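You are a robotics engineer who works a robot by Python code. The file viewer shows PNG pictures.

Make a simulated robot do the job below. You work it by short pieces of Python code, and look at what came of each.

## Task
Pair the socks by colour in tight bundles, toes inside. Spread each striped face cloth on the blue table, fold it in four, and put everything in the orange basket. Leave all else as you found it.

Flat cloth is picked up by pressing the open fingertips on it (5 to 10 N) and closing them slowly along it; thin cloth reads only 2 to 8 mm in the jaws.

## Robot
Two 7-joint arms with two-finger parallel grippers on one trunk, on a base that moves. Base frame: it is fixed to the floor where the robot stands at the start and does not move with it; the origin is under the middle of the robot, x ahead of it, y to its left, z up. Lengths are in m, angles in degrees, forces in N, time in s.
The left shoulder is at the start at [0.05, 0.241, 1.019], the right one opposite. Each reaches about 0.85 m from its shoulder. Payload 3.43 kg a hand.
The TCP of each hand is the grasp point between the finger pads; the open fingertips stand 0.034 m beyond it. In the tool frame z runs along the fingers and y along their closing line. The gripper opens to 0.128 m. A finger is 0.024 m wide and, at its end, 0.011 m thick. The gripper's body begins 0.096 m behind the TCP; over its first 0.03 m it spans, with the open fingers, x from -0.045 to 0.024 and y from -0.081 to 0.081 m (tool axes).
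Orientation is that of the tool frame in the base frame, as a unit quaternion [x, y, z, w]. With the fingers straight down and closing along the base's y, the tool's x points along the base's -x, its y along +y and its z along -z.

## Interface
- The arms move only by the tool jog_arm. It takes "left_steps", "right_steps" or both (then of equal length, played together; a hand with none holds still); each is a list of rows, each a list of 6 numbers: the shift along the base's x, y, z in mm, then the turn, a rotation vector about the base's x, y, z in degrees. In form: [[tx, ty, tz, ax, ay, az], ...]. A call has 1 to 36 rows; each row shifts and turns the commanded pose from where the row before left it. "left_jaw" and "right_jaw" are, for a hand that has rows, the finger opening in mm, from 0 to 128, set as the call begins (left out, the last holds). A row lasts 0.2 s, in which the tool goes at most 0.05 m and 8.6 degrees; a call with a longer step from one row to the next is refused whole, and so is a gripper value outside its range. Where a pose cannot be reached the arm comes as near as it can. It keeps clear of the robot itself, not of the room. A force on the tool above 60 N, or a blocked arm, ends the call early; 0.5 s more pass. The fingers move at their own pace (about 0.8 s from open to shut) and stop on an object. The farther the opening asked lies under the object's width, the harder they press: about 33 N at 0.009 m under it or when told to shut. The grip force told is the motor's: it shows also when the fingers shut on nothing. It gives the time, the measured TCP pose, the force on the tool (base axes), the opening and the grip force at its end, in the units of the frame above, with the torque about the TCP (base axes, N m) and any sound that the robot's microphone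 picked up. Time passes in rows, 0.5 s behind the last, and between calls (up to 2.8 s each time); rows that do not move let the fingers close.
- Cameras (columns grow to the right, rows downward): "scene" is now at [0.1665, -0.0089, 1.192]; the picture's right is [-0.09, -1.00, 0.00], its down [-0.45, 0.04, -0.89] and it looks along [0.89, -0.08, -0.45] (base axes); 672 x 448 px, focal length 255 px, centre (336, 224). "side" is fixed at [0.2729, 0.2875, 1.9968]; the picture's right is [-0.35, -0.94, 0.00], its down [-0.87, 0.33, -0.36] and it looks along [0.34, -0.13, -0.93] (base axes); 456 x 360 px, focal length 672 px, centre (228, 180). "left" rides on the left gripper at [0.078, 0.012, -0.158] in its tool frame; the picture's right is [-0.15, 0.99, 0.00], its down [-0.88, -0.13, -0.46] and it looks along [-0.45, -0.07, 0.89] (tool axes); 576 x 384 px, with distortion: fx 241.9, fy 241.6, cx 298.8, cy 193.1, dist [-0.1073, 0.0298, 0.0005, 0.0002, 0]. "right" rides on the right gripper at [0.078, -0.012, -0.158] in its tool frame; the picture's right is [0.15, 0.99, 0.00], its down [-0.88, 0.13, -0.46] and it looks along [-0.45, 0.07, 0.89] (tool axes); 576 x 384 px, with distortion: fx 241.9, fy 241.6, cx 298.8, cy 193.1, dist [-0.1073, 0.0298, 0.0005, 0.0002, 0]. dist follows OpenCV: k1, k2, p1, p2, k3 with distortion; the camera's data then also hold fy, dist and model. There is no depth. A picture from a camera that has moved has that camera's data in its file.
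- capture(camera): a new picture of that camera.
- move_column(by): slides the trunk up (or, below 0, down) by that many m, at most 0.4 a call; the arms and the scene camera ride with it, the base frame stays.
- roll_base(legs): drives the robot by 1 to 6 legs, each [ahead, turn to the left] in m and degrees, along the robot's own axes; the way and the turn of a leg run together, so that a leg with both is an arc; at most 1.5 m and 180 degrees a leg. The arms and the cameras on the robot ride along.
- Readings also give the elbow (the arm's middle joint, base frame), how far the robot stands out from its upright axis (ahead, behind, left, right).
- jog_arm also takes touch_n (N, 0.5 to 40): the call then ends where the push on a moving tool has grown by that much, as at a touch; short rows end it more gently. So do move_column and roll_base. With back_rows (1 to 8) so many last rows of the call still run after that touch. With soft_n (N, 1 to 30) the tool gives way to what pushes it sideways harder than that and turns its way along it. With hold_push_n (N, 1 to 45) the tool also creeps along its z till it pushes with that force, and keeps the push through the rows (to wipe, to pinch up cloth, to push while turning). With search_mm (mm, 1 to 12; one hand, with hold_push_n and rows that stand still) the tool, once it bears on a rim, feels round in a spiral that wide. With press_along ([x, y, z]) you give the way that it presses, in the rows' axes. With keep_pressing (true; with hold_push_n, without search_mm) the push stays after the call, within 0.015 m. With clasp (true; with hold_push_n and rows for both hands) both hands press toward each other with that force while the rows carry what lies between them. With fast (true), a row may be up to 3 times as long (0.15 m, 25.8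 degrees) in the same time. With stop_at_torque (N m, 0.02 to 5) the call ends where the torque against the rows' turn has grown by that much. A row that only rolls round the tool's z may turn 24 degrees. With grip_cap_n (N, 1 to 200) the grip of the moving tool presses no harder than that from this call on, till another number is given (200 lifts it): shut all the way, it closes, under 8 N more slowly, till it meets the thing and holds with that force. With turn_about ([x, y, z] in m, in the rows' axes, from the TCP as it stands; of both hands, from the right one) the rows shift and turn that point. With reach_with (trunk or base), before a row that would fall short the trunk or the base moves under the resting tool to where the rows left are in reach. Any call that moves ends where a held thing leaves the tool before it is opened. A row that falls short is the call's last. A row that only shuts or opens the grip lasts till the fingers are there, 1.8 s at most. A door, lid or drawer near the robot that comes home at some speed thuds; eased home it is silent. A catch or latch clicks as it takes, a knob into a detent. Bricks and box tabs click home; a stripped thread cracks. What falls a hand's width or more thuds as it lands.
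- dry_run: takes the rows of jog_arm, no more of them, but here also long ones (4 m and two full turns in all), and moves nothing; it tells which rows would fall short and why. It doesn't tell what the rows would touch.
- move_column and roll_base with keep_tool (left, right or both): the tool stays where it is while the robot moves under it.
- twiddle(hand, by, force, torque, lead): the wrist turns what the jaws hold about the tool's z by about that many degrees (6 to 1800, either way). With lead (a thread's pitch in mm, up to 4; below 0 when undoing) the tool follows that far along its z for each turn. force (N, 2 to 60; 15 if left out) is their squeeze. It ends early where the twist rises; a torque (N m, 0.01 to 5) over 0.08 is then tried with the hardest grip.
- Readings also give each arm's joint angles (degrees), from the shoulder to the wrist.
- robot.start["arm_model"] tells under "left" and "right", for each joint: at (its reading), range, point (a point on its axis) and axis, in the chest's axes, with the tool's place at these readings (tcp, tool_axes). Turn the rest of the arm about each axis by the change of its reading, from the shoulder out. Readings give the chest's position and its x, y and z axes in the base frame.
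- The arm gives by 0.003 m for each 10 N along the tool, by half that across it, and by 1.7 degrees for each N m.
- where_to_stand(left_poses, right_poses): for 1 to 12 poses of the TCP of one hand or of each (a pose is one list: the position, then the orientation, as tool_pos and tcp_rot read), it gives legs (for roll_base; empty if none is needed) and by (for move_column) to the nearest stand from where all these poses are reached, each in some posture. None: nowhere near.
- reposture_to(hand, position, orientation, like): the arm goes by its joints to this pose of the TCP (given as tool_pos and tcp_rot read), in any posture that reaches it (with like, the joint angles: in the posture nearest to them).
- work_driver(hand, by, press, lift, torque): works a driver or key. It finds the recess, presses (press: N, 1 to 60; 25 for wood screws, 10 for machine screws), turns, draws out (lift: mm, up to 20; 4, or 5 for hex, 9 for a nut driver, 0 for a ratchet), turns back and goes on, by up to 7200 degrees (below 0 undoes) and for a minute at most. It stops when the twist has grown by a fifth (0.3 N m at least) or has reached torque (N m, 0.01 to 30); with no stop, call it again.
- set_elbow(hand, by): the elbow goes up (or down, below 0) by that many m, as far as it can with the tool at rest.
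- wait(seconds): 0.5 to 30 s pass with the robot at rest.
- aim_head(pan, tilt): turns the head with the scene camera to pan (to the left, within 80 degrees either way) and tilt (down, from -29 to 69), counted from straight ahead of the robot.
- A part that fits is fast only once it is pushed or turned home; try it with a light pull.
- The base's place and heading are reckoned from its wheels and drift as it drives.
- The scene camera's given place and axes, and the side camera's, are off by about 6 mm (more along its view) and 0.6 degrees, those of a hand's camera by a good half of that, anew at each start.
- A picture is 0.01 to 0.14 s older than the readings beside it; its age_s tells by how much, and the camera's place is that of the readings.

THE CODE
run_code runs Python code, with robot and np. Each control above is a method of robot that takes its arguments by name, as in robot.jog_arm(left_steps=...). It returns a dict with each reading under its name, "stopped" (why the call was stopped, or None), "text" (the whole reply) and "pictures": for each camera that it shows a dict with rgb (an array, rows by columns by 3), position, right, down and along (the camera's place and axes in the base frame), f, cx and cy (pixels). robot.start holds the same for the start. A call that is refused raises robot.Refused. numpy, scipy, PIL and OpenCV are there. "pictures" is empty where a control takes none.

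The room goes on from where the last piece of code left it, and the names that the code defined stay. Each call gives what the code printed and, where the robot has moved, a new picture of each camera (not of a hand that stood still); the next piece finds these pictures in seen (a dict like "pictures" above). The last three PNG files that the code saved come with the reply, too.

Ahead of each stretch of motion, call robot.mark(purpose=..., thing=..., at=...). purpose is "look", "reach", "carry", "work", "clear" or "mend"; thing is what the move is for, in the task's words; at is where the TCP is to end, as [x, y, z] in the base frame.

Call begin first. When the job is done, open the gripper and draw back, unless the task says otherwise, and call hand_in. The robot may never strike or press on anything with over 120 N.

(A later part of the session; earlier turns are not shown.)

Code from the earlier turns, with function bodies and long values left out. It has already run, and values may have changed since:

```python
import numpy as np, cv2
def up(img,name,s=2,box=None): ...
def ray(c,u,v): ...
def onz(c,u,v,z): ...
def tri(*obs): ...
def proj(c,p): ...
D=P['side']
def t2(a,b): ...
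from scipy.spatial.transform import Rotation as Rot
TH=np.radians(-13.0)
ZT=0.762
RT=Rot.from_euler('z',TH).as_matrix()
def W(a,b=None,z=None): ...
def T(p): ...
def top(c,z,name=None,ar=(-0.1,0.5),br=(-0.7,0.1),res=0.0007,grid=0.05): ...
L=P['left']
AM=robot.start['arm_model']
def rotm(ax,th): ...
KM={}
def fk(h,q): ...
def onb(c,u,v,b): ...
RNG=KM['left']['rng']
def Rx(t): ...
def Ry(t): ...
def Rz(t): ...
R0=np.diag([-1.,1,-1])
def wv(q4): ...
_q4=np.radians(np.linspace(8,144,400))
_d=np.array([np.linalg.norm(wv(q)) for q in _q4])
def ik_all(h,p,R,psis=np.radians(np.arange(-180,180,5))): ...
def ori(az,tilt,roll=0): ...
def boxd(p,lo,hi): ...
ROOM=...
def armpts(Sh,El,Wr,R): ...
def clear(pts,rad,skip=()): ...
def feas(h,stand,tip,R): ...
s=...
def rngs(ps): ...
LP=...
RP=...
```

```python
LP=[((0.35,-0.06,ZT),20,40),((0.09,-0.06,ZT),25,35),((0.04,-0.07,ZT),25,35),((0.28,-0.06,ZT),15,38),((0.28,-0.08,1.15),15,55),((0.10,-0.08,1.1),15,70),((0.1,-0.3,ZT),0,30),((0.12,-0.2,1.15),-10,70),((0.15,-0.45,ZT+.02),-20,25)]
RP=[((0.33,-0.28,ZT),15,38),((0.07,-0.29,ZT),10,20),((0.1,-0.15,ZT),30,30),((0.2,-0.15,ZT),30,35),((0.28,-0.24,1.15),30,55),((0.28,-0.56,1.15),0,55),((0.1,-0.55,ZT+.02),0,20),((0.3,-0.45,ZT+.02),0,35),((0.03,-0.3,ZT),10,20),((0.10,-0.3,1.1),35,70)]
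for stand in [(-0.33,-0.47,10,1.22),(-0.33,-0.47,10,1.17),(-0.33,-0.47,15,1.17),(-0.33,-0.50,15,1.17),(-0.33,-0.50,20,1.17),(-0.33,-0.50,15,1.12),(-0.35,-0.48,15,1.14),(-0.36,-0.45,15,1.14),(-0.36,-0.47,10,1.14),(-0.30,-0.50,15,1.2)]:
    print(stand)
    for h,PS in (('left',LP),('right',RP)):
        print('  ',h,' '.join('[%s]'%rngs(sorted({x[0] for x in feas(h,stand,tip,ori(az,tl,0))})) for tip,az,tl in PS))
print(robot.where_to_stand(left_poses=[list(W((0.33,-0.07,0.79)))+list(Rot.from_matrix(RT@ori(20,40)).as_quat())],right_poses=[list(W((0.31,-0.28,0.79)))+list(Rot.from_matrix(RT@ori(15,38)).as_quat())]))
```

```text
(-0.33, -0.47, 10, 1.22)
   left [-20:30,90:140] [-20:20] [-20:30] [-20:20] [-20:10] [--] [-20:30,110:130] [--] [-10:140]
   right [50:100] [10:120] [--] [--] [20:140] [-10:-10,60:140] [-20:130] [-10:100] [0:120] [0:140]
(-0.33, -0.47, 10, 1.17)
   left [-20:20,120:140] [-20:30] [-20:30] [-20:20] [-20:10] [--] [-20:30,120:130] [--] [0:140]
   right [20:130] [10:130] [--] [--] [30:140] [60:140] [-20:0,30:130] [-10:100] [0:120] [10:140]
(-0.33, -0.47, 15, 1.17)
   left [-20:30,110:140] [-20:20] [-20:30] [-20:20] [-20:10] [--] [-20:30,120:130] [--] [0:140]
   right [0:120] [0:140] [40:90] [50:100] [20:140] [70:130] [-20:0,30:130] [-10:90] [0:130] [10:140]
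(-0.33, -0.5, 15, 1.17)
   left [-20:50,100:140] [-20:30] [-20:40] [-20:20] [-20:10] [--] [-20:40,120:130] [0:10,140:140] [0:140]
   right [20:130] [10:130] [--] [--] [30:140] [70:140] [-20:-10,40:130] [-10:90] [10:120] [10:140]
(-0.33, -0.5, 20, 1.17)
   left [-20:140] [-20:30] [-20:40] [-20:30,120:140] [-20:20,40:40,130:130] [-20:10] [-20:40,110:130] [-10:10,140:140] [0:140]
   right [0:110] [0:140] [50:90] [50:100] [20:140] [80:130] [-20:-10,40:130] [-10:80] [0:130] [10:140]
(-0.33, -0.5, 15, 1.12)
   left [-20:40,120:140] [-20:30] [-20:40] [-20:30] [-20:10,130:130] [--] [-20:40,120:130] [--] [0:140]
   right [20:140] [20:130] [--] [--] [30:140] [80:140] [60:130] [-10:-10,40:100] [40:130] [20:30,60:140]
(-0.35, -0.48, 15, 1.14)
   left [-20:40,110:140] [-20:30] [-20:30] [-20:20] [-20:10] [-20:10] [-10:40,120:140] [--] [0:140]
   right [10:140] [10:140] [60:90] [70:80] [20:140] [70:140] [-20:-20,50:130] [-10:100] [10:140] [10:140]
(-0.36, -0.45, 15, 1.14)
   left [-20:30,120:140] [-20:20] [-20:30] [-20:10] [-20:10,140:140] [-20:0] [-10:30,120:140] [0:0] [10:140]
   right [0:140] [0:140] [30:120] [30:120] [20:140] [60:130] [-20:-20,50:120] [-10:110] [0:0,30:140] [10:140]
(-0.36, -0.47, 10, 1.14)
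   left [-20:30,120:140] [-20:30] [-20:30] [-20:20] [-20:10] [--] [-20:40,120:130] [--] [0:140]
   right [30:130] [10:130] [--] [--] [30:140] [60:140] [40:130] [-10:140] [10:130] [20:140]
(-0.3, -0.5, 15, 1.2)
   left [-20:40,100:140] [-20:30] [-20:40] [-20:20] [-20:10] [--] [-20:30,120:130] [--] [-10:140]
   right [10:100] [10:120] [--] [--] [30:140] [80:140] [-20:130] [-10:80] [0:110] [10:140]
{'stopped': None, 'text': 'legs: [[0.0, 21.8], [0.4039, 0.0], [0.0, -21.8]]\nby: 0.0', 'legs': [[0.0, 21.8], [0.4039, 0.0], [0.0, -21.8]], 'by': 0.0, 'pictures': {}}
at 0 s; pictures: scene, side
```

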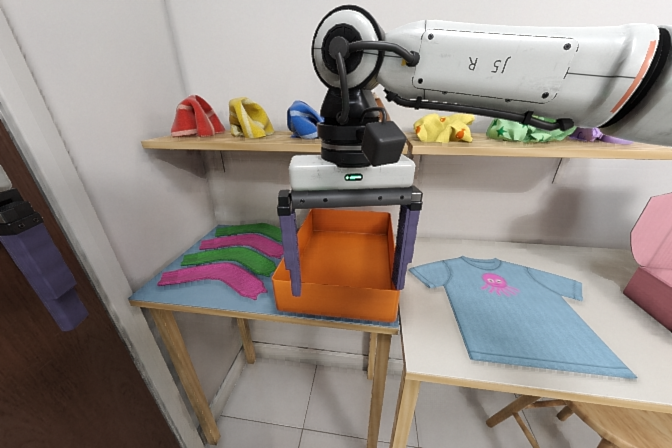

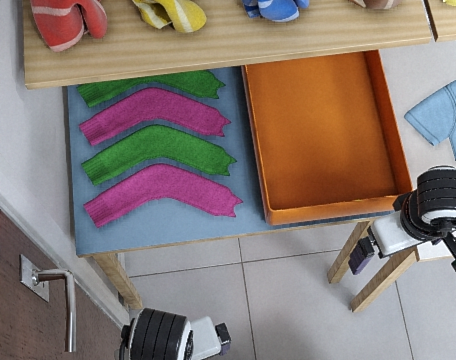

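```python
stand=(-0.36,-0.48,17,1.18)
for h,PS in (('left',LP),('right',RP)):
    for tip,az,tl in PS:
        f=feas(h,stand,tip,ori(az,tl,0))
        print(h,tip,az,tl)
        for x in f:
            if x[0] in ((0,20) if h=='left' else (30,70)): print('     ',x)
```

```text
left (0.35, -0.06, 0.762) 20 40
left (0.09, -0.06, 0.762) 25 35
      (0, array([  9.,   0.,   1., 105.,  -4., -80.,   6.]), 0.029, 'handle')
      (20, array([ 10.,  16., -12., 105.,   5., -80.,  23.]), 0.026, 'handle')
left (0.04, -0.07, 0.762) 25 35
      (0, array([  0.,   0.,   2., 116.,  -3., -81.,   5.]), 0.032, 'handle')
      (20, array([  1.,  17.,  -9., 116.,   4., -81.,  22.]), 0.032, 'handle')
left (0.28, -0.06, 0.762) 15 38
      (0, array([ 41.,  -2.,  -2.,  56.,  -0., -59.,   0.]), 0.047, 'handle')
      (20, array([ 43.,   7., -20.,  56.,  12., -58.,  11.]), 0.019, 'handle')
left (0.28, -0.08, 1.15) 15 55
      (0, array([ 63.,  -4.,  -2.,  85.,  -2., -94.,   1.]), 0.07, 'handle')
      (20, array([ 66.,   9., -17.,  85.,  13., -92.,  15.]), 0.019, 'handle')
left (0.1, -0.08, 1.1) 15 70
      (0, array([ 26.,   2.,   3., 138.,   5., -94.,  -2.]), 0.063, 'handle')
left (0.1, -0.3, 0.762) 0 30
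      (0, array([  9.,  -5., -27., 106.,  -5., -87.,   9.]), 0.06, 'bF')
      (20, array([ 18.,   8., -40., 106.,   6., -87.,  26.]), 0.06, 'bF')
left (0.12, -0.2, 1.15) -10 70
      (0, array([  38.,    0.,    0.,  135.,   26., -103.,   -4.]), 0.062, 'handle')
left (0.15, -0.45, 0.782) -20 25
      (0, array([ 25., -19., -35.,  82.,  -1., -89.,   2.]), 0.078, 'bL')
      (20, array([ 34., -10., -48.,  82.,  13., -87.,  16.]), 0.078, 'bL')
right (0.33, -0.28, 0.762) 15 38
      (30, array([ 54., -12., -44.,  37.,   2., -57.,  45.]), 0.042, 'bL')
      (70, array([ 64.,  -6., -80.,  37.,  32., -53.,  60.]), 0.04, 'shelf')
      (70, array([  64.,   -6.,  -80.,   37., -148.,   53., -120.]), 0.04, 'shelf')
right (0.07, -0.29, 0.762) 10 20
      (30, array([  37.,   -6.,  -59.,   85.,   10., -101.,   67.]), 0.062, 'bF')
      (70, array([ 62.,   1., -89.,  85.,  42., -89.,  91.]), 0.071, 'bF')
      (70, array([  62.,    1.,  -89.,   85., -138.,   89.,  -89.]), 0.071, 'bF')
right (0.1, -0.15, 0.762) 30 30
      (70, array([ 63., -17., -90.,  55.,  36., -69.,  68.]), 0.12, 'bF')
      (70, array([  63.,  -17.,  -90.,   55., -144.,   69., -112.]), 0.12, 'bF')
right (0.2, -0.15, 0.762) 30 35
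      (70, array([ 64., -20., -86.,  35.,  36., -54.,  56.]), 0.093, 'shelf')
      (70, array([  64.,  -20.,  -86.,   35., -144.,   54., -124.]), 0.093, 'shelf')
right (0.28, -0.24, 1.15) 30 55
      (30, array([ 70.,  -9., -34.,  80.,  10., -92.,  29.]), 0.091, 'shelf')
      (70, array([ 89.,   7., -65.,  80.,  40., -81.,  52.]), 0.085, 'shelf')
      (70, array([  89.,    7.,  -65.,   80., -140.,   81., -128.]), 0.085, 'shelf')
right (0.28, -0.56, 1.15) 0 55
      (70, array([  84.,   45.,  -57.,  117.,   41., -105.,   67.]), 0.093, 'shelf')
      (70, array([  84.,   45.,  -57.,  117., -139.,  105., -113.]), 0.093, 'shelf')
right (0.1, -0.55, 0.782) 0 20
      (30, array([  13.,   23.,  -30.,  124.,   12., -109.,   54.]), 0.074, 'bF')
      (70, array([ 45.,  46., -70., 124.,  37., -93.,  86.]), 0.074, 'bF')
      (70, array([  45.,   46.,  -70.,  124., -143.,   93.,  -94.]), 0.074, 'bF')
right (0.3, -0.45, 0.782) 0 35
      (30, array([ 37.,  10., -37.,  81.,   2., -83.,  50.]), 0.026, 'shelf')
      (70, array([ 58.,  24., -75.,  81.,  28., -76.,  76.]), 0.026, 'shelf')
      (70, array([  58.,   24.,  -75.,   81., -152.,   76., -104.]), 0.026, 'shelf')
right (0.03, -0.3, 0.762) 10 20
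      (30, array([  34.,   -5.,  -63.,   92.,   10., -105.,   71.]), 0.061, 'bF')
      (70, array([ 61.,   2., -91.,  92.,  41., -92.,  98.]), 0.073, 'bF')
      (70, array([  61.,    2.,  -91.,   92., -139.,   92.,  -82.]), 0.073, 'bF')
right (0.1, -0.3, 1.1) 35 70
      (30, array([  41.,   -1.,  -51.,  132.,  -10., -101.,   35.]), 0.057, 'bF')
      (70, array([  72.,   16.,  -74.,  132.,   12., -100.,   73.]), 0.062, 'shelf')
at 0 s; pictures: none, as the robot has not moved
```

```python
def handpts(p,R,gap=0.128):
    g=gap/2+0.008
    loc=[(0,s*g,z) for s in(-1,1) for z in(0.022,-0.02,-0.06)]+[(x,y,z) for x in(-0.03,0.009) for y in(-0.066,0,0.066) for z in(-0.111,-0.145)]+[(0.085,0,-0.17)]
    rad=[0.012]*6+[0.015]*12+[0.03]
    return p+np.array(loc)@R.T,np.array(rad)
def bodyT(h,stand,q):
    a0,b0,ph,cz=stand;Rc=Rz(np.radians(ph));c=np.array([a0,b0,cz])
    p,R,pts,_=fk(h,q);return Rc@p+c,Rc@R,pts@Rc.T+c
def qclear(h,stand,q,gap=0.128,skip=()):
    p,R,pts=bodyT(h,stand,q)
    A,r=armpts(pts[1],pts[3],pts[5],R);r=r.copy();r[5:9]=0.075
    return clear(A,r,skip),clear(*handpts(p,R,gap),skip)
st0=(-0.563,-0.5845,13,1.17)
print(robot.dry_run(left_steps=[[0,-110,0,0,0,0]])['text'])
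stand=(-0.34,-0.48,16,1.17)
def chestpose(stand,tip,R):
    a0,b0,ph,cz=stand;Rc=Rz(np.radians(ph));c=np.array([a0,b0,cz])
    return Rc.T@(np.array(tip)-0.034*R[:,2]-c),Rc.T@R
def pick(h,p,R,psi):
    s=[x for x in ik_all(h,p,R,[np.radians(psi)]) if x[1][5]<0 and x[1][1]<1.57];return s[0][1]
pR,RR=chestpose(stand,(0.05,-0.45,0.93),ori(12,35));qR=pick('right',pR,RR,45);print(pR,np.degrees(qR))
pL,RL=chestpose(stand,(0.07,-0.13,0.89),ori(18,35));qL=pick('left',pL,RL,5);print(pL,np.degrees(qL))
for t in np.linspace(0,1,11):
    q=KM['right']['at']*(1-t)+qR*t;print('R',fk('right',q)[0],qclear('right',st0,q))
p1=np.array(KM['left']['tcp'])+[0,-0.11,0]
s=ik_all('left',p1,R0);q1=min(s,key=lambda x:np.abs(x[1]-KM['left']['at']).sum())[1];print(np.degrees(q1))
for t in np.linspace(0,1,11):
    q=q1*(1-t)+qL*t;print('L',fk('left',q)[0],qclear('left',(-0.563,-0.5845,34,1.17),q))
```

```text
every row is in reach
Traceback (most recent call last):
  File "code9", line 22, in <module>
    pR,RR=chestpose(stand,(0.05,-0.45,0.93),ori(12,35));qR=pick('right',pR,RR,45);print(pR,np.degrees(qR))
                                                           ~~~~^^^^^^^^^^^^^^^^^^
  File "code9", line 21, in pick
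    s=[x for x in ik_all(h,p,R,[np.radians(psi)]) if x[1][5]<0 and x[1][1]<1.57];return s[0][1]
                                                                                        ~^^^
IndexError: list index out of range
at 0 s; pictures: scene, side
```

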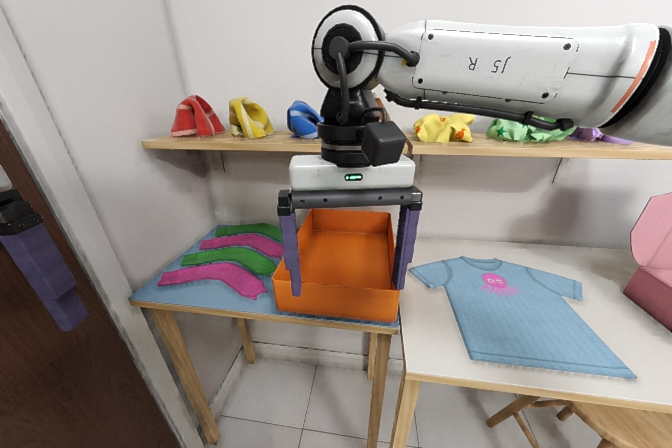

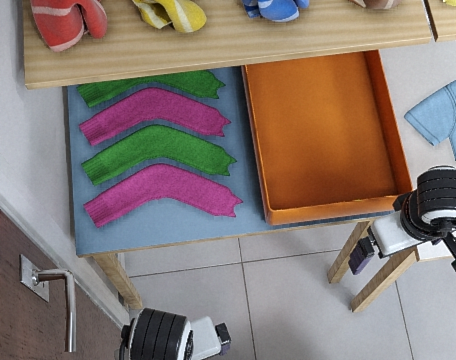

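```python
pR,RR=chestpose(stand,(0.10,-0.40,0.93),ori(12,42));qR=pick('right',pR,RR,55);print(pR,np.degrees(qR))
pL,RL=chestpose(stand,(0.12,-0.14,0.87),ori(18,42));qL=pick('left',pL,RL,5);print(pL,np.degrees(qL))
for t in np.linspace(0,1,11):
    q=KM['right']['at']*(1-t)+qR*t;print('R',fk('right',q)[0],qclear('right',st0,q))
p1=np.array(KM['left']['tcp'])+[0,-0.11,0]
s=ik_all('left',p1,R0);q1=min(s,key=lambda x:np.abs(x[1]-KM['left']['at']).sum())[1];print(np.degrees(q1))
for t in np.linspace(0,1,11):
    q=q1*(1-t)+qL*t;print('L',fk('left',q)[0],qclear('left',(-0.563,-0.5845,34,1.17),q))
```

```text
Traceback (most recent call last):
  File "code10", line 2, in <module>
    pR,RR=chestpose(stand,(0.10,-0.40,0.93),ori(12,42));qR=pick('right',pR,RR,55);print(pR,np.degrees(qR))
                                                           ~~~~^^^^^^^^^^^^^^^^^^
  File "code9", line 21, in pick
    s=[x for x in ik_all(h,p,R,[np.radians(psi)]) if x[1][5]<0 and x[1][1]<1.57];return s[0][1]
                                                                                        ~^^^
IndexError: list index out of range
at 0 s; pictures: none, as the robot has not moved
```

```python
def ikn(h,p,R,psi):
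    """natural family, no limits; returns q or None"""
    sg=1 if h=='left' else -1
    Sh=np.array([0.05,0.2411*sg,0]);Wp=p-0.236*R[:,2];v=Wp-Sh;d=np.linalg.norm(v)
    if d>_d[0]: return None
    q4=np.interp(-d,-_dd,_qq);w=wv(q4);w/=np.linalg.norm(w);e=np.array([0.02,0,-0.31]);e=e-w*(e@w);e/=np.linalg.norm(e)
    F0=np.stack([w,e,np.cross(w,e)],1);n=v/d
    dn=np.array([0,0,-1.])+n*n[2];dn/=np.linalg.norm(dn);out=np.cross(n,dn)*sg
    ps=np.radians(psi);ee=np.cos(ps)*dn+np.sin(ps)*out
    Rs=np.stack([n,ee,np.cross(n,ee)],1)@F0.T
    b=np.arcsin(np.clip(-Rs[1,2],-1,1));a=np.arctan2(Rs[0,2],Rs[2,2]);c=np.arctan2(Rs[1,0],Rs[1,1])
    Rw=(Rs@Ry(-q4)).T@R@R0.T
    be=np.arccos(np.clip(Rw[2,2],-1,1));al=np.arctan2(Rw[1,2],Rw[0,2]);ga=np.arctan2(Rw[2,1],-Rw[2,0])
    return np.array([-a,sg*b,sg*c,q4,sg*al,-be,sg*ga])
_qq=np.radians(np.linspace(8,170,500));_dd=np.array([np.linalg.norm(wv(q)) for q in _qq])
for tip,az,tl in [((0.10,-0.40,0.93),12,42),((0.12,-0.36,0.92),12,42),((0.12,-0.36,0.92),12,48)]:
    for psi in (20,40,55,70,90):
        print(tip,tl,psi,np.degrees(ikn('right',*chestpose(stand,tip,ori(az,tl)),psi)).round(0))
for psi in (0,10,20):print(np.degrees(ikn('left',*chestpose(stand,(0.12,-0.14,0.87),ori(18,42)),psi)).round(0))
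```

```text
(0.1, -0.4, 0.93) 42 20 [  28.   -2.  -50.  128.  -16. -121.   44.]
(0.1, -0.4, 0.93) 42 40 [  42.    9.  -60.  128.    4. -123.   65.]
(0.1, -0.4, 0.93) 42 55 [  54.   14.  -70.  128.   18. -121.   81.]
(0.1, -0.4, 0.93) 42 70 [  68.   18.  -80.  128.   31. -115.   95.]
(0.1, -0.4, 0.93) 42 90 [  86.   18.  -95.  128.   44. -104.  111.]
(0.12, -0.36, 0.92) 42 20 [  30.   -5.  -50.  118.  -16. -116.   46.]
(0.12, -0.36, 0.92) 42 40 [  44.    4.  -61.  118.    3. -118.   65.]
(0.12, -0.36, 0.92) 42 55 [  56.   10.  -71.  118.   17. -115.   80.]
(0.12, -0.36, 0.92) 42 70 [  68.   13.  -81.  118.   29. -110.   93.]
(0.12, -0.36, 0.92) 42 90 [  86.   13.  -96.  118.   43. -100.  107.]
(0.12, -0.36, 0.92) 48 20 [  27.   -3.  -54.  120.  -22. -111.   47.]
(0.12, -0.36, 0.92) 48 40 [  41.    6.  -65.  120.   -5. -115.   66.]
(0.12, -0.36, 0.92) 48 55 [  53.   10.  -74.  120.    8. -115.   80.]
(0.12, -0.36, 0.92) 48 70 [  66.   12.  -85.  120.   21. -111.   94.]
(0.12, -0.36, 0.92) 48 90 [  84.   12.  -99.  120.   35. -103.  110.]
[ 12.  -2.  -9. 123.  -7. -94.   8.]
[ 14.   7. -14. 123.  -2. -95.  17.]
[ 16.  15. -19. 123.   3. -95.  25.]
at 0 s; pictures: none, as the robot has not moved
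```

```python
pR,RR=chestpose(stand,(0.14,-0.33,0.91),ori(25,45));qR=ikn('right',pR,RR,60);print(pR,np.degrees(qR))
pL,RL=chestpose(stand,(0.14,-0.11,0.87),ori(20,42));qL=ikn('left',pL,RL,5);print(pL,np.degrees(qL))
for t in np.linspace(0,1,11):
    q=KM['right']['at']*(1-t)+qR*t;print('R',fk('right',q)[0],qclear('right',st0,q))
p1=np.array(KM['left']['tcp'])+[0,-0.11,0]
s=ik_all('left',p1,R0);q1=min(s,key=lambda x:np.abs(x[1]-KM['left']['at']).sum())[1];print(np.degrees(q1))
for t in np.linspace(0,1,11):
    q=q1*(1-t)+qL*t;print('L',fk('left',q)[0],qclear('left',(-0.563,-0.5845,34,1.17),q))
```

```text
[ 0.479   0.0081 -0.236 ] [ 57.487   15.4083 -73.5794 117.0701  18.5864 -98.996   72.0249]
[ 0.5407  0.2218 -0.2747] [ 16.319    2.7678  -7.695  117.9039  -3.4958 -92.5405  10.9654]
R [ 0.4365 -0.0585 -0.0269] ((0.3222619913826839, 'shelf'), (0.27513250204524736, 'shelf'))
R [ 0.4116  0.0373 -0.051 ] ((0.31828224471943284, 'shelf'), (0.28249001843945304, 'bF'))
R [ 0.3856  0.1192 -0.0406] ((0.3074642158441233, 'shelf'), (0.2781343067211943, 'handle'))
R [ 0.376   0.1779 -0.0072] ((0.28752170579654573, 'shelf'), (0.25362063407381047, 'handle'))
R [0.3918 0.2094 0.0299] ((0.2716966971273183, 'shelf'), (0.24374126003454955, 'handle'))
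R [0.4309 0.2147 0.0505] ((0.2605558675712484, 'shelf'), (0.23498652500550765, 'handle'))
R [0.4808 0.1979 0.0401] ((0.25619961857726264, 'shelf'), (0.2252756174081252, 'handle'))
R [ 0.5236  0.1645 -0.0052] ((0.2589938031496656, 'shelf'), (0.22140294271395247, 'handle'))
R [ 0.5424  0.1194 -0.0778] ((0.2443934249201572, 'bF'), (0.16701653550625695, 'shelf'))
R [ 0.5273  0.0665 -0.1612] ((0.21978264317895807, 'white'), (0.15380067922173463, 'bF'))
R [ 0.479   0.0081 -0.2358] ((0.19664446012278086, 'white'), (0.08247791042786161, 'bF'))
[-22.2943 145.2548  42.3606 103.7375 139.5309 -83.8172  42.6172]
L [ 0.3927  0.2132 -0.016 ] ((0.09602439254488855, 'wall'), (0.11664469268390483, 'wall'))
L [ 0.4179  0.3079 -0.0199] ((0.062104453296964776, 'wall'), (0.03491748435915694, 'wall'))
L [ 0.4277  0.3917 -0.0446] ((0.02108843597430591, 'wall'), (-0.03417456421921168, 'wall'))
L [ 0.4293  0.4557 -0.0881] ((-0.023652590168619526, 'wall'), (-0.08698568854223998, 'wall'))
L [ 0.43    0.4935 -0.1445] ((-0.04877736789095326, 'wall'), (-0.11800049377690877, 'wall'))
L [ 0.4352  0.5022 -0.2052] ((-0.054444009380403606, 'wall'), (-0.12833450514459716, 'wall'))
L [ 0.448   0.4826 -0.2604] ((-0.04193447276515939, 'wall'), (-0.1202900733407751, 'wall'))
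L [ 0.4685  0.438  -0.301 ] ((-0.01340643296283612, 'wall'), (-0.09674874162692121, 'wall'))
L [ 0.4942  0.3745 -0.3194] ((0.02831396317253295, 'wall'), (-0.06079529161627388, 'wall'))
L [ 0.5203  0.2996 -0.3111] ((0.0798770811026919, 'wall'), (-0.015606952242174486, 'wall'))
L [ 0.5407  0.2218 -0.2748] ((0.10793683882636654, 'handle'), (0.035474313974173194, 'wall'))
at 0 s; pictures: none, as the robot has not moved
```

```python
def pathinfo(h,q0,q1,st):
    p0=fk(h,q0)[0];p1=fk(h,q1)[0];dev=0;cl=1;low=0;ys=[]
    for t in np.linspace(0,1,13):
        q=q0*(1-t)+q1*t;p=fk(h,q)[0];u=np.clip((p-p0)@(p1-p0)/((p1-p0)@(p1-p0)),0,1)
        dev=max(dev,np.linalg.norm(p-p0-u*(p1-p0)));low=max(low,min(p0[2],p1[2])-p[2]);ys.append(p[1])
        a,b=qclear(h,st,q);cl=min(cl,a[0],b[0])
    return dev,low,cl,min(ys),max(ys)
rg=np.random.default_rng(0)
res=[]
for i in range(500):
    p=np.array([rg.uniform(.36,.52),rg.uniform(-.32,-.05),rg.uniform(-.3,-.15)]);az=rg.uniform(-10,30);tl=rg.uniform(25,60);psi=rg.uniform(45,90)
    q=ikn('right',p,ori(az,tl),psi)
    if q is None or np.degrees(np.minimum(q-RNG[:,0],RNG[:,1]-q)).min()<6: continue
    res.append((pathinfo('right',KM['right']['at'],q,st0),p,az,tl,psi,q))
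res.sort(key=lambda x:x[0][0])
for x in res[:8]:print(np.array(x[0]),x[1],np.round(x[2:5]),np.degrees(x[5]).round(0))
resR=res
res=[]
for i in range(900):
    dy=rg.choice([0.08,0.11]);p1=np.array(KM['left']['tcp'])+[0,-dy,0]
    p=np.array([rg.uniform(.25,.5),rg.uniform(-.08,.2),rg.uniform(-.32,-.12)]);az=rg.uniform(-70,10);tl=rg.uniform(25,70);psi=rg.uniform(0,50)
    q=ikn('left',p,ori(az,tl),psi)
    if q is None or np.degrees(np.minimum(q-RNG[:,0],RNG[:,1]-q)).min()<5: continue
    q1=min(ik_all('left',p1,R0,np.radians([115,120,125])),key=lambda x:np.abs(x[1]-KM['left']['at']).sum())[1]
    res.append((pathinfo('left',q1,q,(-0.563,-0.5845,34,1.17)),p,az,tl,psi,q,dy))
res.sort(key=lambda x:-x[0][2])
for x in res[:10]:print(np.array(x[0]),x[1],np.round(x[2:5]),np.degrees(x[5]).round(0),x[6])
```

```text
[ 0.1255  0.      0.0673 -0.3164  0.0621] [ 0.5051 -0.3164 -0.2094] [-6. 56. 88.] [ 55.  75. -70. 133.  21. -66.  78.]
[ 0.1418  0.      0.091  -0.2496  0.0618] [ 0.4764 -0.2496 -0.2262] [21. 49. 82.] [ 28.  75. -39. 133.  43. -50.  41.]
[ 0.1436  0.      0.1083 -0.3006  0.0649] [ 0.4464 -0.3006 -0.2479] [13. 59. 80.] [-29.  68.   6. 138.  19. -40.  48.]
[ 0.1451  0.      0.0705 -0.2902  0.0539] [ 0.4518 -0.2902 -0.2611] [22. 38. 87.] [ 24.  80. -36. 130.  57. -53.  30.]
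[ 0.1471  0.      0.0739 -0.301   0.0767] [ 0.486  -0.301  -0.2521] [ 5. 56. 74.] [ -0.  66. -18. 133.  18. -54.  54.]
[ 0.1475  0.      0.0702 -0.217   0.0862] [ 0.4563 -0.217  -0.2986] [ 8. 34. 90.] [ 70.  62. -90. 130.  38. -68.  70.]
[ 0.1486  0.      0.0327 -0.2407  0.0881] [ 0.4857 -0.2407 -0.2915] [-1. 44. 84.] [ 56.  62. -79. 129.  23. -71.  77.]
[ 0.1496  0.      0.0944 -0.2556  0.0687] [ 0.4679 -0.2556 -0.2083] [11. 44. 85.] [ 60.  75. -67. 136.  46. -64.  57.]
[0.1313 0.0176 0.0034 0.1614 0.3327] [ 0.3749  0.1614 -0.1706] [-63.  60.  40.] [ -1.  40.  12. 137.  85. -77. -27.] 0.08
[0.1129 0.006  0.0009 0.1822 0.3215] [ 0.3078  0.1822 -0.2642] [-55.  69.  35.] [-34.  12.  26. 139.  85. -73. -62.] 0.08
[ 0.183   0.0229 -0.01    0.1401  0.3631] [ 0.3914  0.1401 -0.175 ] [-64.  50.  34.] [ 15.  35.  -1. 135.  76. -90. -17.] 0.11
[ 0.1425  0.0057 -0.0104  0.1838  0.3538] [ 0.362   0.1838 -0.2607] [-60.  51.  39.] [-12.  33.  12. 136.  73. -80. -35.] 0.08
[ 0.1468  0.0014 -0.011   0.1824  0.3425] [ 0.3307  0.1824 -0.2809] [-68.  58.  40.] [-20.  30.  17. 131.  84. -79. -54.] 0.11
[ 0.1365  0.0052 -0.0116  0.1998  0.3409] [ 0.3813  0.1997 -0.2616] [-51.  58.  45.] [-20.  35.  14. 135.  74. -64. -36.] 0.11
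[ 0.1445  0.0376 -0.0117  0.1154  0.3489] [ 0.4103  0.1153 -0.1219] [-66.  63.  37.] [ 19.  39.  -3. 133.  83. -77. -17.] 0.08
[ 0.1759  0.0077 -0.0181  0.1606  0.3613] [ 0.3588  0.1606 -0.2622] [-69.  53.  32.] [ -7.  28.   9. 132.  76. -87. -43.] 0.11
[ 0.1928  0.0117 -0.0184  0.1214  0.3573] [ 0.3351  0.1214 -0.3085] [-69.  54.  43.] [-15.  36.  -3. 133.  71. -68. -43.] 0.11
[ 0.1519  0.0042 -0.0194  0.1977  0.3564] [ 0.3219  0.1978 -0.317 ] [-43.  60.  16.] [-31.  -5.  27. 139.  64. -79. -62.] 0.11
at 0 s; pictures: none, as the robot has not moved
```

```python
def show(r):
    for k,v in r.items():
        if k in('text','pictures','chest axes','arm_model'):continue
        print(k,v)
pR=np.array([0.45,-0.14,-0.24]);RR=ori(15,45);qR=ikn('right',pR,RR,72)
print(np.degrees(qR),pathinfo('right',KM['right']['at'],qR,st0),qclear('right',stand,qR))
robot.mark(purpose='reach',thing='socks',at=[0.45,-0.14,0.93])
r=robot.move_column(by=0.15);show(r)
cp=np.array(r['chest position'])
try:
    r=robot.reposture_to(hand='right',position=list(cp+pR),orientation=list(Rot.from_matrix(RR).as_quat()),like=list(np.degrees(qR)));show(r)
except robot.Refused as e: print('refused',e)
```

```text
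[ 52.0587  51.3077 -67.7815 137.946   27.6535 -80.7106  64.3829] (np.float64(0.19856009205432357), 0, 0.07958444053770769, np.float64(-0.1400311119299673), np.float64(0.12646794514930157)) ((0.10414514132346146, 'shelf'), (0.059911103360973536, 'shelf'))
stopped None
time_s 2.4
left_tool_pos [0.3929, 0.3234, 1.152]
left_tcp_rot [-0.001, 1.0, -0.001, 0.0]
left_contact_force [0.7, 2.1, -0.5]
left_moment [-0.37, 0.12, -0.02]
left_finger_gap 0.1278
left_finger_force 0.0
left_joint angles [-19.0, 129.8, 37.2, 102.0, 129.1, -92.9, 32.7]
left_elbow [0.133, 0.472, 1.36]
right_tool_pos [0.4365, -0.0585, 1.1409]
right_tcp_rot [0.001, 1.0, 0.0, 0.0]
right_contact_force [0.0, -0.9, -1.2]
right_moment [0.08, 0.07, -0.01]
right_finger_gap 0.1278
right_finger_force 0.0
right_joint angles [123.3, 19.0, -96.9, 85.5, -59.1, 96.8, -113.6]
right_elbow [0.302, -0.324, 1.331]
trunk travel left (down, up) [-0.34, 0.061]
robot x, y, heading [-0.0022, -0.0006, -0.2]
stands out [0.48, 0.28, 0.55, 0.39]
chest position [0.0001, 0.0, 1.169]
head pan, tilt [-5.3, 26.6]
stopped None
time_s 6.9
left_tool_pos [0.393, 0.3234, 1.1528]
left_tcp_rot [-0.001, 1.0, -0.001, 0.0]
left_contact_force [-0.2, 2.6, 0.5]
left_moment [-0.38, 0.03, -0.01]
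left_finger_gap 0.1278
left_finger_force 0.0
left_joint angles [-18.9, 129.9, 37.3, 101.8, 129.2, -93.1, 32.6]
left_elbow [0.133, 0.471, 1.36]
right_tool_pos [0.4499, -0.1398, 0.9286]
right_tcp_rot [-0.121, 0.916, 0.048, 0.38]
right_contact_force [1.1, 2.6, -0.6]
right_moment [-0.39, 0.1, -0.28]
right_finger_gap 0.1278
right_finger_force 0.0
right_joint angles [49.4, 50.4, -64.9, 138.0, 27.1, -81.9, 62.6]
right_elbow [0.216, -0.469, 1.037]
trunk travel left (down, up) [-0.34, 0.061]
robot x, y, heading [-0.0022, -0.0006, -0.2]
stands out [0.5, 0.28, 0.55, 0.54]
chest position [0.0001, 0.0001, 1.168]
head pan, tilt [-5.3, 26.6]
at 7 s; pictures: scene, right, left, side
```

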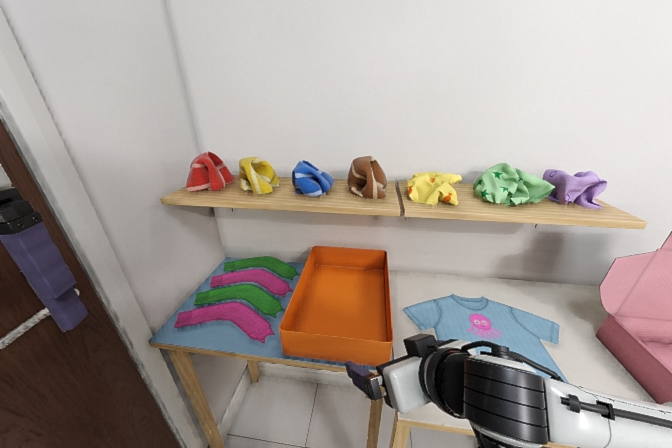

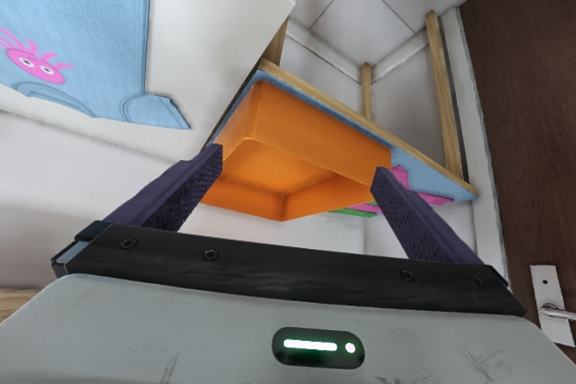

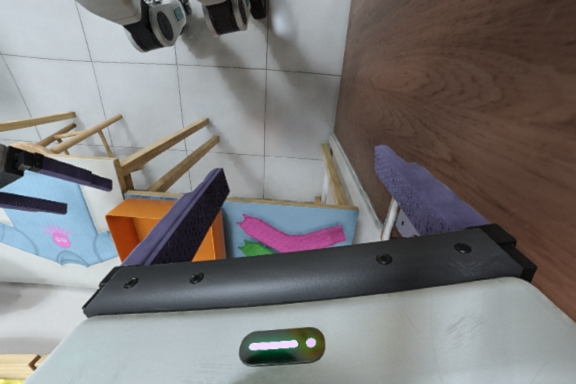

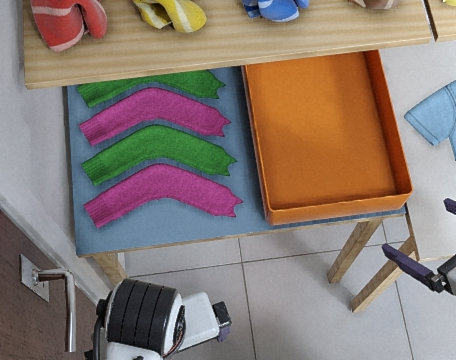

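```python
S1=seen['scene'];L1=seen['left'];R1=seen['right']
up(S1['rgb'],'a.png',6,(170,135,410,215))
up(S1['rgb'],'b.png',6,(390,145,630,225))
print('handle base',T(tri((R1,548,309),(D,108/3,832/3))[0]))
print('door edge',[T(onz(L1,u,v,0)) for u,v in [(347,0),(333,133)]])
print({k:v for k,v in S1.items() if k!='rgb'})
```

```text
handle base [-0.103   0.0098  1.0167]
door edge [array([-0.6598,  0.0023,  0.    ]), array([-0.0425,  0.0202,  0.    ])]
{'position': array([ 0.1666, -0.0088,  1.3412]), 'right': array([-0.0919, -0.9958,  0.0001]), 'down': array([-0.4452,  0.041 , -0.8945]), 'along': array([ 0.8907, -0.0823, -0.4471]), 'f': 255.3, 'cx': 336.0, 'cy': 224.0, 'age_s': 0.035}
at 7 s; pictures: a.png, b.png
```

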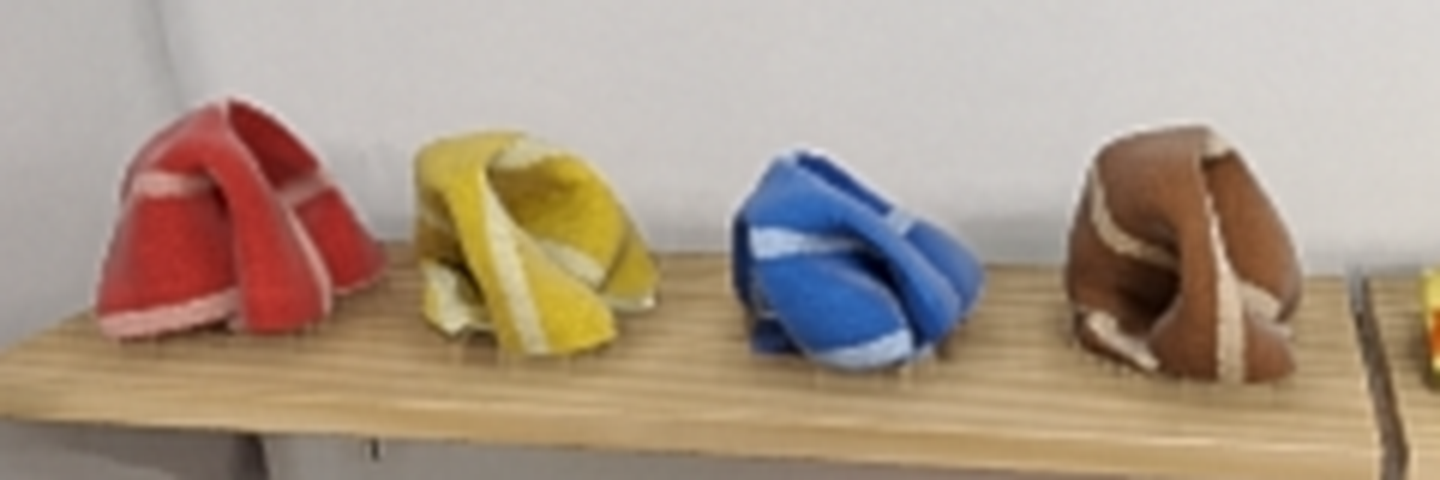

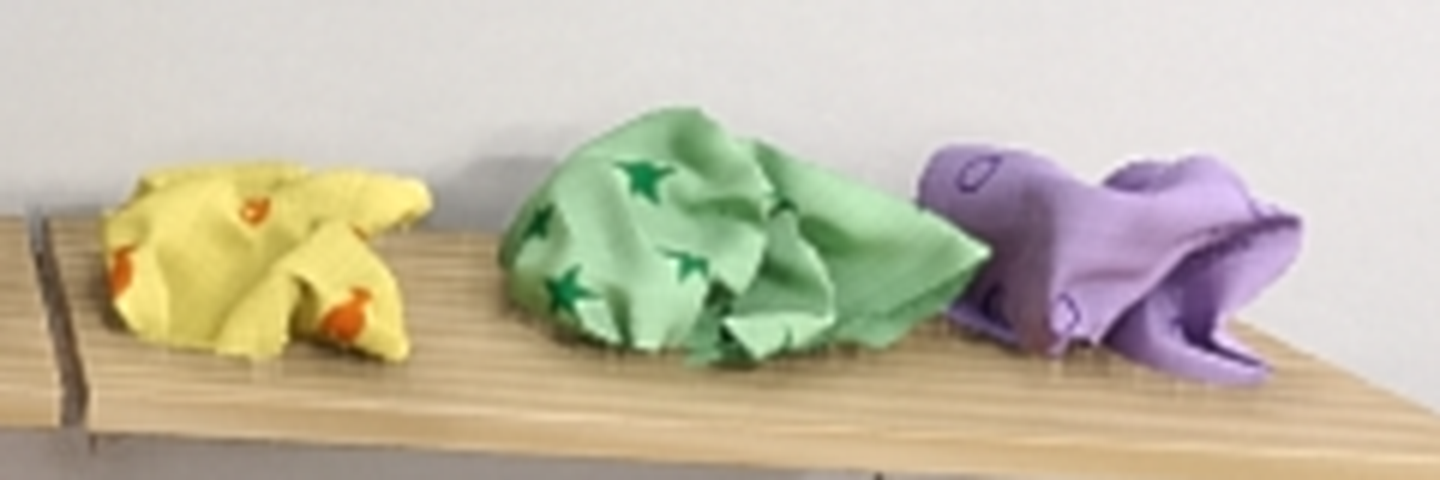

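```python
ROOM['wall']=([-3,0.008,0],[3,1,3]);ROOM['handle']=([-0.23,-0.055,0.99],[-0.09,0.1,1.04])
def arc(st,d,t):
    a,b,ph,z=st;t_=np.radians(t);c=d if abs(t)<1e-6 else d*np.sin(t_/2)/(t_/2);m=np.radians(ph+t/2)
    return (a+c*np.cos(m),b+c*np.sin(m),ph+t,z)
cands=[]
for i in range(4000):
    p=np.array([rg.uniform(.35,.52),rg.uniform(.12,.25),rg.uniform(-.32,-.15)]);az=rg.uniform(-45,5);tl=rg.uniform(35,65);psi=rg.uniform(0,30)
    q=ikn('left',p,ori(az,tl),psi)
    if q is None or np.degrees(np.minimum(q-RNG[:,0],RNG[:,1]-q)).min()<5: continue
    cands.append((p,az,tl,psi,q))
    if len(cands)>250:break
for d,t in [(-0.2,15),(-0.25,20),(-0.3,15)]:
    st=arc(st0,d,t);res=[(pathinfo('left',KM['left']['at'],c[4],st),)+c for c in cands]
    res=[x for x in res if x[0][0]<0.19 and x[0][1]<0.045];res.sort(key=lambda x:-x[0][2]);print(np.round(st,3))
    for x in res[:4]:print(np.array(x[0]),x[1],np.round(x[2:5]),np.degrees(x[5]).round(0))
    print([round(min(c[0] for c in qclear('left',arc(st0,d*s,t*s),KM['left']['at'])),3) for s in (0,.25,.5,.75,1)])
st=(-0.563,-0.5845,-25,1.17);res=[(pathinfo('left',KM['left']['at'],c[4],st),)+c for c in cands]
res=[x for x in res if x[0][0]<0.19 and x[0][1]<0.045];res.sort(key=lambda x:-x[0][2]);print(np.round(st,3))
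for x in res[:4]:print(np.array(x[0]),x[1],np.round(x[2:5]),np.degrees(x[5]).round(0))
```

```text
[-0.75  -0.654 28.     1.17 ]
[0.1177 0.0088 0.0366 0.247  0.3977] [ 0.4044  0.247  -0.1848] [-44.  57.   5.] [   7.   10.   32.  137.   64. -107.  -32.]
[0.0948 0.     0.0359 0.2485 0.3802] [ 0.3686  0.2486 -0.2764] [-42.  60.  22.] [-20.   9.  31. 135.  69. -82. -48.]
[0.1496 0.0399 0.033  0.2052 0.4064] [ 0.4556  0.2052 -0.1631] [-35.  56.  23.] [ 11.  26.   9. 137.  53. -90.  -7.]
[0.1307 0.0063 0.0321 0.2344 0.4054] [ 0.3874  0.2345 -0.251 ] [-43.  49.   8.] [  -3.    7.   26.  138.   54. -104.  -37.]
[0.028, 0.041, 0.058, 0.081, 0.105]
[-0.792 -0.682 33.     1.17 ]
[0.1177 0.0088 0.0568 0.247  0.3977] [ 0.4044  0.247  -0.1848] [-44.  57.   5.] [   7.   10.   32.  137.   64. -107.  -32.]
[0.0948 0.     0.0538 0.2485 0.3802] [ 0.3686  0.2486 -0.2764] [-42.  60.  22.] [-20.   9.  31. 135.  69. -82. -48.]
[0.1496 0.0399 0.0521 0.2052 0.4064] [ 0.4556  0.2052 -0.1631] [-35.  56.  23.] [ 11.  26.   9. 137.  53. -90.  -7.]
[0.1307 0.0063 0.0515 0.2344 0.4054] [ 0.3874  0.2345 -0.251 ] [-43.  49.   8.] [  -3.    7.   26.  138.   54. -104.  -37.]
[0.028, 0.045, 0.07, 0.101, 0.118]
[-0.843 -0.689 28.     1.17 ]
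[0.1177 0.0088 0.0715 0.247  0.3977] [ 0.4044  0.247  -0.1848] [-44.  57.   5.] [   7.   10.   32.  137.   64. -107.  -32.]
[0.0948 0.     0.0708 0.2485 0.3802] [ 0.3686  0.2486 -0.2764] [-42.  60.  22.] [-20.   9.  31. 135.  69. -82. -48.]
[0.1496 0.0399 0.0679 0.2052 0.4064] [ 0.4556  0.2052 -0.1631] [-35.  56.  23.] [ 11.  26.   9. 137.  53. -90.  -7.]
[0.1307 0.0063 0.0671 0.2344 0.4054] [ 0.3874  0.2345 -0.251 ] [-43.  49.   8.] [  -3.    7.   26.  138.   54. -104.  -37.]
[0.028, 0.047, 0.073, 0.105, 0.14]
[ -0.563  -0.584 -25.      1.17 ]
[0.1328 0.0057 0.0281 0.2169 0.4013] [ 0.3706  0.2169 -0.2896] [-44.  51.   8.] [-12.   1.  25. 138.  53. -96. -46.]
[0.0948 0.     0.0268 0.2485 0.3802] [ 0.3686  0.2486 -0.2764] [-42.  60.  22.] [-20.   9.  31. 135.  69. -82. -48.]
[0.1622 0.011  0.0233 0.2117 0.4247] [ 0.369   0.2117 -0.3109] [-43.  37.   8.] [  -7.    5.   14.  138.   37. -104.  -36.]
[0.1348 0.0067 0.0222 0.2289 0.407 ] [ 0.3997  0.2289 -0.2702] [-41.  51.   9.] [ -6.   6.  23. 136.  52. -96. -38.]
at 7 s; pictures: none, as the robot has not moved
```

```python
def curstand(r):
    x,y,ph=r['robot x, y, heading'];c=T(r['chest position']);ax=np.array(r['chest axes'][0])
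    return (c[0],c[1],np.degrees(np.arctan2(ax[1],ax[0])-TH),c[2])
def brief(r):
    print('t',r['time_s'],'stopped',r['stopped'],'stand',np.round(curstand(r),3))
    for h in('left','right'):
        p=T(r[h+'_tool_pos']);R=RT.T@Rot.from_quat(r[h+'_tcp_rot']).as_matrix();z=R[:,2]
        print(' ',h,'tip',(p+0.034*z).round(4),'az/tilt',np.degrees([np.arctan2(z[1],z[0]),np.arccos(-z[2])]).round(1),'F',(np.array(r[h+'_contact_force'])@RT).round(1),'gap',r[h+'_finger_gap'],'grip',r[h+'_finger_force'],'q',r[h+'_joint angles'],'elb',T(r[h+'_elbow']).round(3))
    for k in r:
        if not(k.startswith(('left_','right_')) or k in('stopped','text','time_s','trunk travel left (down, up)','robot x, y, heading','stands out','chest position','chest axes','head pan, tilt','pictures')): print('  ',k,r[k])
robot.mark(purpose='reach',thing='socks',at=list(W((-0.5,-0.2,1.0))))
r=robot.roll_base(legs=[[-0.25,20]]);brief(r);print(r['robot x, y, heading'],r['chest position'],r['chest axes'])
```

```text
t 13.1 stopped stopped in leg 1: the robot was blocked (the scanner: something stands in the base's way); the commanded pose is now the measured one stand [-0.761 -0.663 30.469  1.168]
  left tip [-0.5868 -0.1855  1.1187] az/tilt [0. 0.] F [-0.9  0.6  1.2] gap 0.1278 grip 0.1 q [-18.9, 129.8, 37.3, 101.9, 129.2, -93.1, 32.7] elb [-0.886 -0.19   1.36 ]
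  right tip [-0.2855 -0.5382  0.9048] az/tilt [45.2 45.1] F [ 0.1  0.9 -2.8] gap 0.1278 grip 0.1 q [49.5, 50.4, -65.0, 138.0, 27.2, -81.9, 62.5] elb [-0.337 -0.957  1.037]
   stops so far 1
   stopped in leg 1 the robot was blocked (the scanner: something stands in the base's way); the commanded pose is now the measured one
[-0.2093, -0.0305, 17.5] [-0.2108, -0.032, 1.168] [[0.9539, 0.3002, 0.0], [-0.3002, 0.9539, 0.0], [0.0, 0.0, 1.0]]
at 13 s; pictures: scene, right, left, side
```

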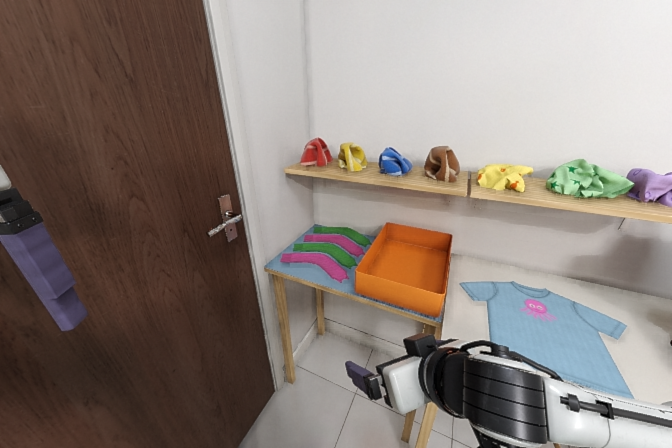

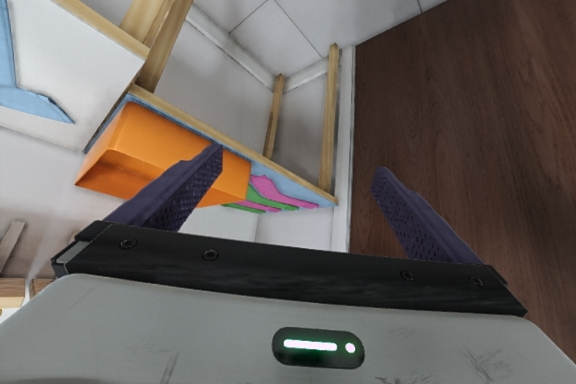

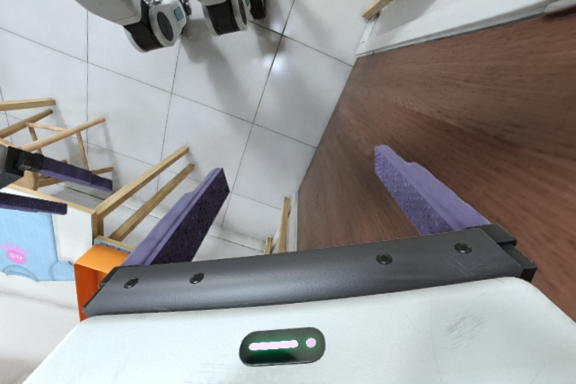

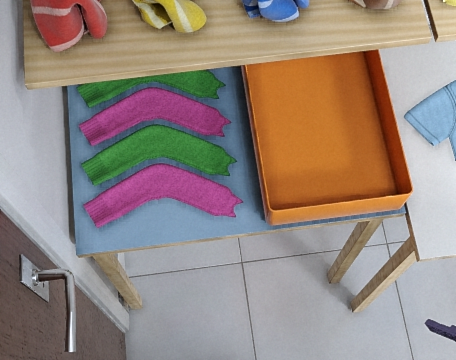

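```python
st=curstand(r);L2=seen['left'];S2=seen['scene']
print('door edge',[T(onz(L2,u,v,0)) for u,v in [(355,65),(297,192)]],[T(onz(S2,u,v,0)) for u,v in [(275,391),(243,440)]], T(onz(S2,265,267,ZT)))
res=[(pathinfo('left',KM['left']['at'],c[4],st),)+c for c in cands]
res=[x for x in res if x[0][0]<0.19 and x[0][1]<0.045];res.sort(key=lambda x:-x[0][2])
for x in res[:6]:print(np.array(x[0]),x[1],np.round(x[2:5]),np.degrees(x[5]).round(0))
x=res[0]
for t in np.linspace(0,1,9):
    q=KM['left']['at']*(1-t)+x[5]*t;print(fk('left',q)[0],qclear('left',st,q))
```

```text
door edge [array([-0.7976,  0.0246,  0.    ]), array([-0.0385,  0.0227,  0.    ])] [array([-0.0372,  0.0278,  0.    ]), array([-0.2653,  0.0259,  0.    ])] [-0.0094 -0.0045  0.762 ]
[0.1177 0.0088 0.0413 0.247  0.3977] [ 0.4044  0.247  -0.1848] [-44.  57.   5.] [   7.   10.   32.  137.   64. -107.  -32.]
[0.0948 0.     0.0395 0.2485 0.3802] [ 0.3686  0.2486 -0.2764] [-42.  60.  22.] [-20.   9.  31. 135.  69. -82. -48.]
[0.1496 0.0399 0.0372 0.2052 0.4064] [ 0.4556  0.2052 -0.1631] [-35.  56.  23.] [ 11.  26.   9. 137.  53. -90.  -7.]
[0.1307 0.0063 0.0365 0.2344 0.4054] [ 0.3874  0.2345 -0.251 ] [-43.  49.   8.] [  -3.    7.   26.  138.   54. -104.  -37.]
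[0.1447 0.016  0.036  0.222  0.4103] [ 0.4111  0.222  -0.2242] [-43.  46.  16.] [   5.   17.   16.  137.   54. -103.  -23.]
[0.1611 0.0416 0.0342 0.2004 0.4142] [ 0.4483  0.2004 -0.1764] [-35.  53.  16.] [ 12.  19.   9. 138.  48. -98. -10.]
[ 0.3927  0.3232 -0.016 ] ((0.12181683069581402, 'wall'), (0.10634985624783337, 'wall'))
[ 0.3807  0.3655 -0.0403] ((0.09447306688294545, 'wall'), (0.06995487857283501, 'wall'))
[ 0.3708  0.3907 -0.0734] ((0.0783361480082209, 'wall'), (0.04836339948265052, 'wall'))
[ 0.3656  0.3984 -0.1099] ((0.06652798461868929, 'wall'), (0.040903903529220416, 'wall'))
[ 0.366   0.3894 -0.1444] ((0.06719375328991377, 'wall'), (0.046135581690251774, 'wall'))
[ 0.3718  0.3662 -0.1721] ((0.07865900411869524, 'wall'), (0.062039361024849124, 'wall'))
[ 0.3817  0.332  -0.1892] ((0.09891498653126744, 'wall'), (0.08521193802889272, 'wall'))
[ 0.3934  0.291  -0.1936] ((0.12578150146134398, 'wall'), (0.11291423254688994, 'wall'))
[ 0.4044  0.247  -0.1848] ((0.15705577677542587, 'wall'), (0.14458470713647997, 'wall'))
at 13 s; pictures: none, as the robot has not moved
```

```python
from scipy.spatial.transform import Slerp
x=res[2];Rc=np.array(r['chest axes']).T;cp=np.array(r['chest position'])
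robot.mark(purpose='reach',thing='socks',at=list(cp+Rc@x[1]))
try:
    r=robot.reposture_to(hand='left',position=list(cp+Rc@x[1]),orientation=list(Rot.from_matrix(Rc@ori(x[2],x[3])).as_quat()),like=list(np.degrees(x[5])));brief(r)
except robot.Refused as e: print('refused',e)
LAST=r
def cur(h,r=None):
    r=r or LAST
    R=RT.T@Rot.from_quat(r[h+'_tcp_rot']).as_matrix()
    return T(r[h+'_tool_pos'])+0.034*R[:,2],R
def psi_of(h,q):
    p,R,pts,_=fk(h,np.radians(q));sg=1 if h=='left' else -1
    n=pts[5]-pts[1];n/=np.linalg.norm(n);dn=np.array([0,0,-1.])+n*n[2];dn/=np.linalg.norm(dn);out=np.cross(n,dn)*sg;e=pts[3]-pts[1]
    return np.degrees(np.arctan2(e@out,e@dn))
print(psi_of('left',r['left_joint angles']),psi_of('right',r['right_joint angles']))
```

```text
t 15.8 stopped None stand [-0.761 -0.663 30.469  1.167]
  left tip [-0.4441 -0.2583  0.986 ] az/tilt [-4.7 55.8] F [-0.   5.3  4.3] gap 0.1278 grip 0.1 q [14.1, 68.7, -13.4, 137.4, 60.7, -52.5, 19.0] elb [-0.945 -0.159  1.059]
  right tip [-0.2856 -0.5381  0.9047] az/tilt [45.3 45. ] F [ 0.   2.5 -1.9] gap 0.1278 grip 0.0 q [49.6, 50.4, -64.9, 138.0, 27.3, -82.0, 62.5] elb [-0.337 -0.957  1.037]
   stops so far 1
70.3278507410564 69.92846467064857
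at 16 s; pictures: scene, left, side
```

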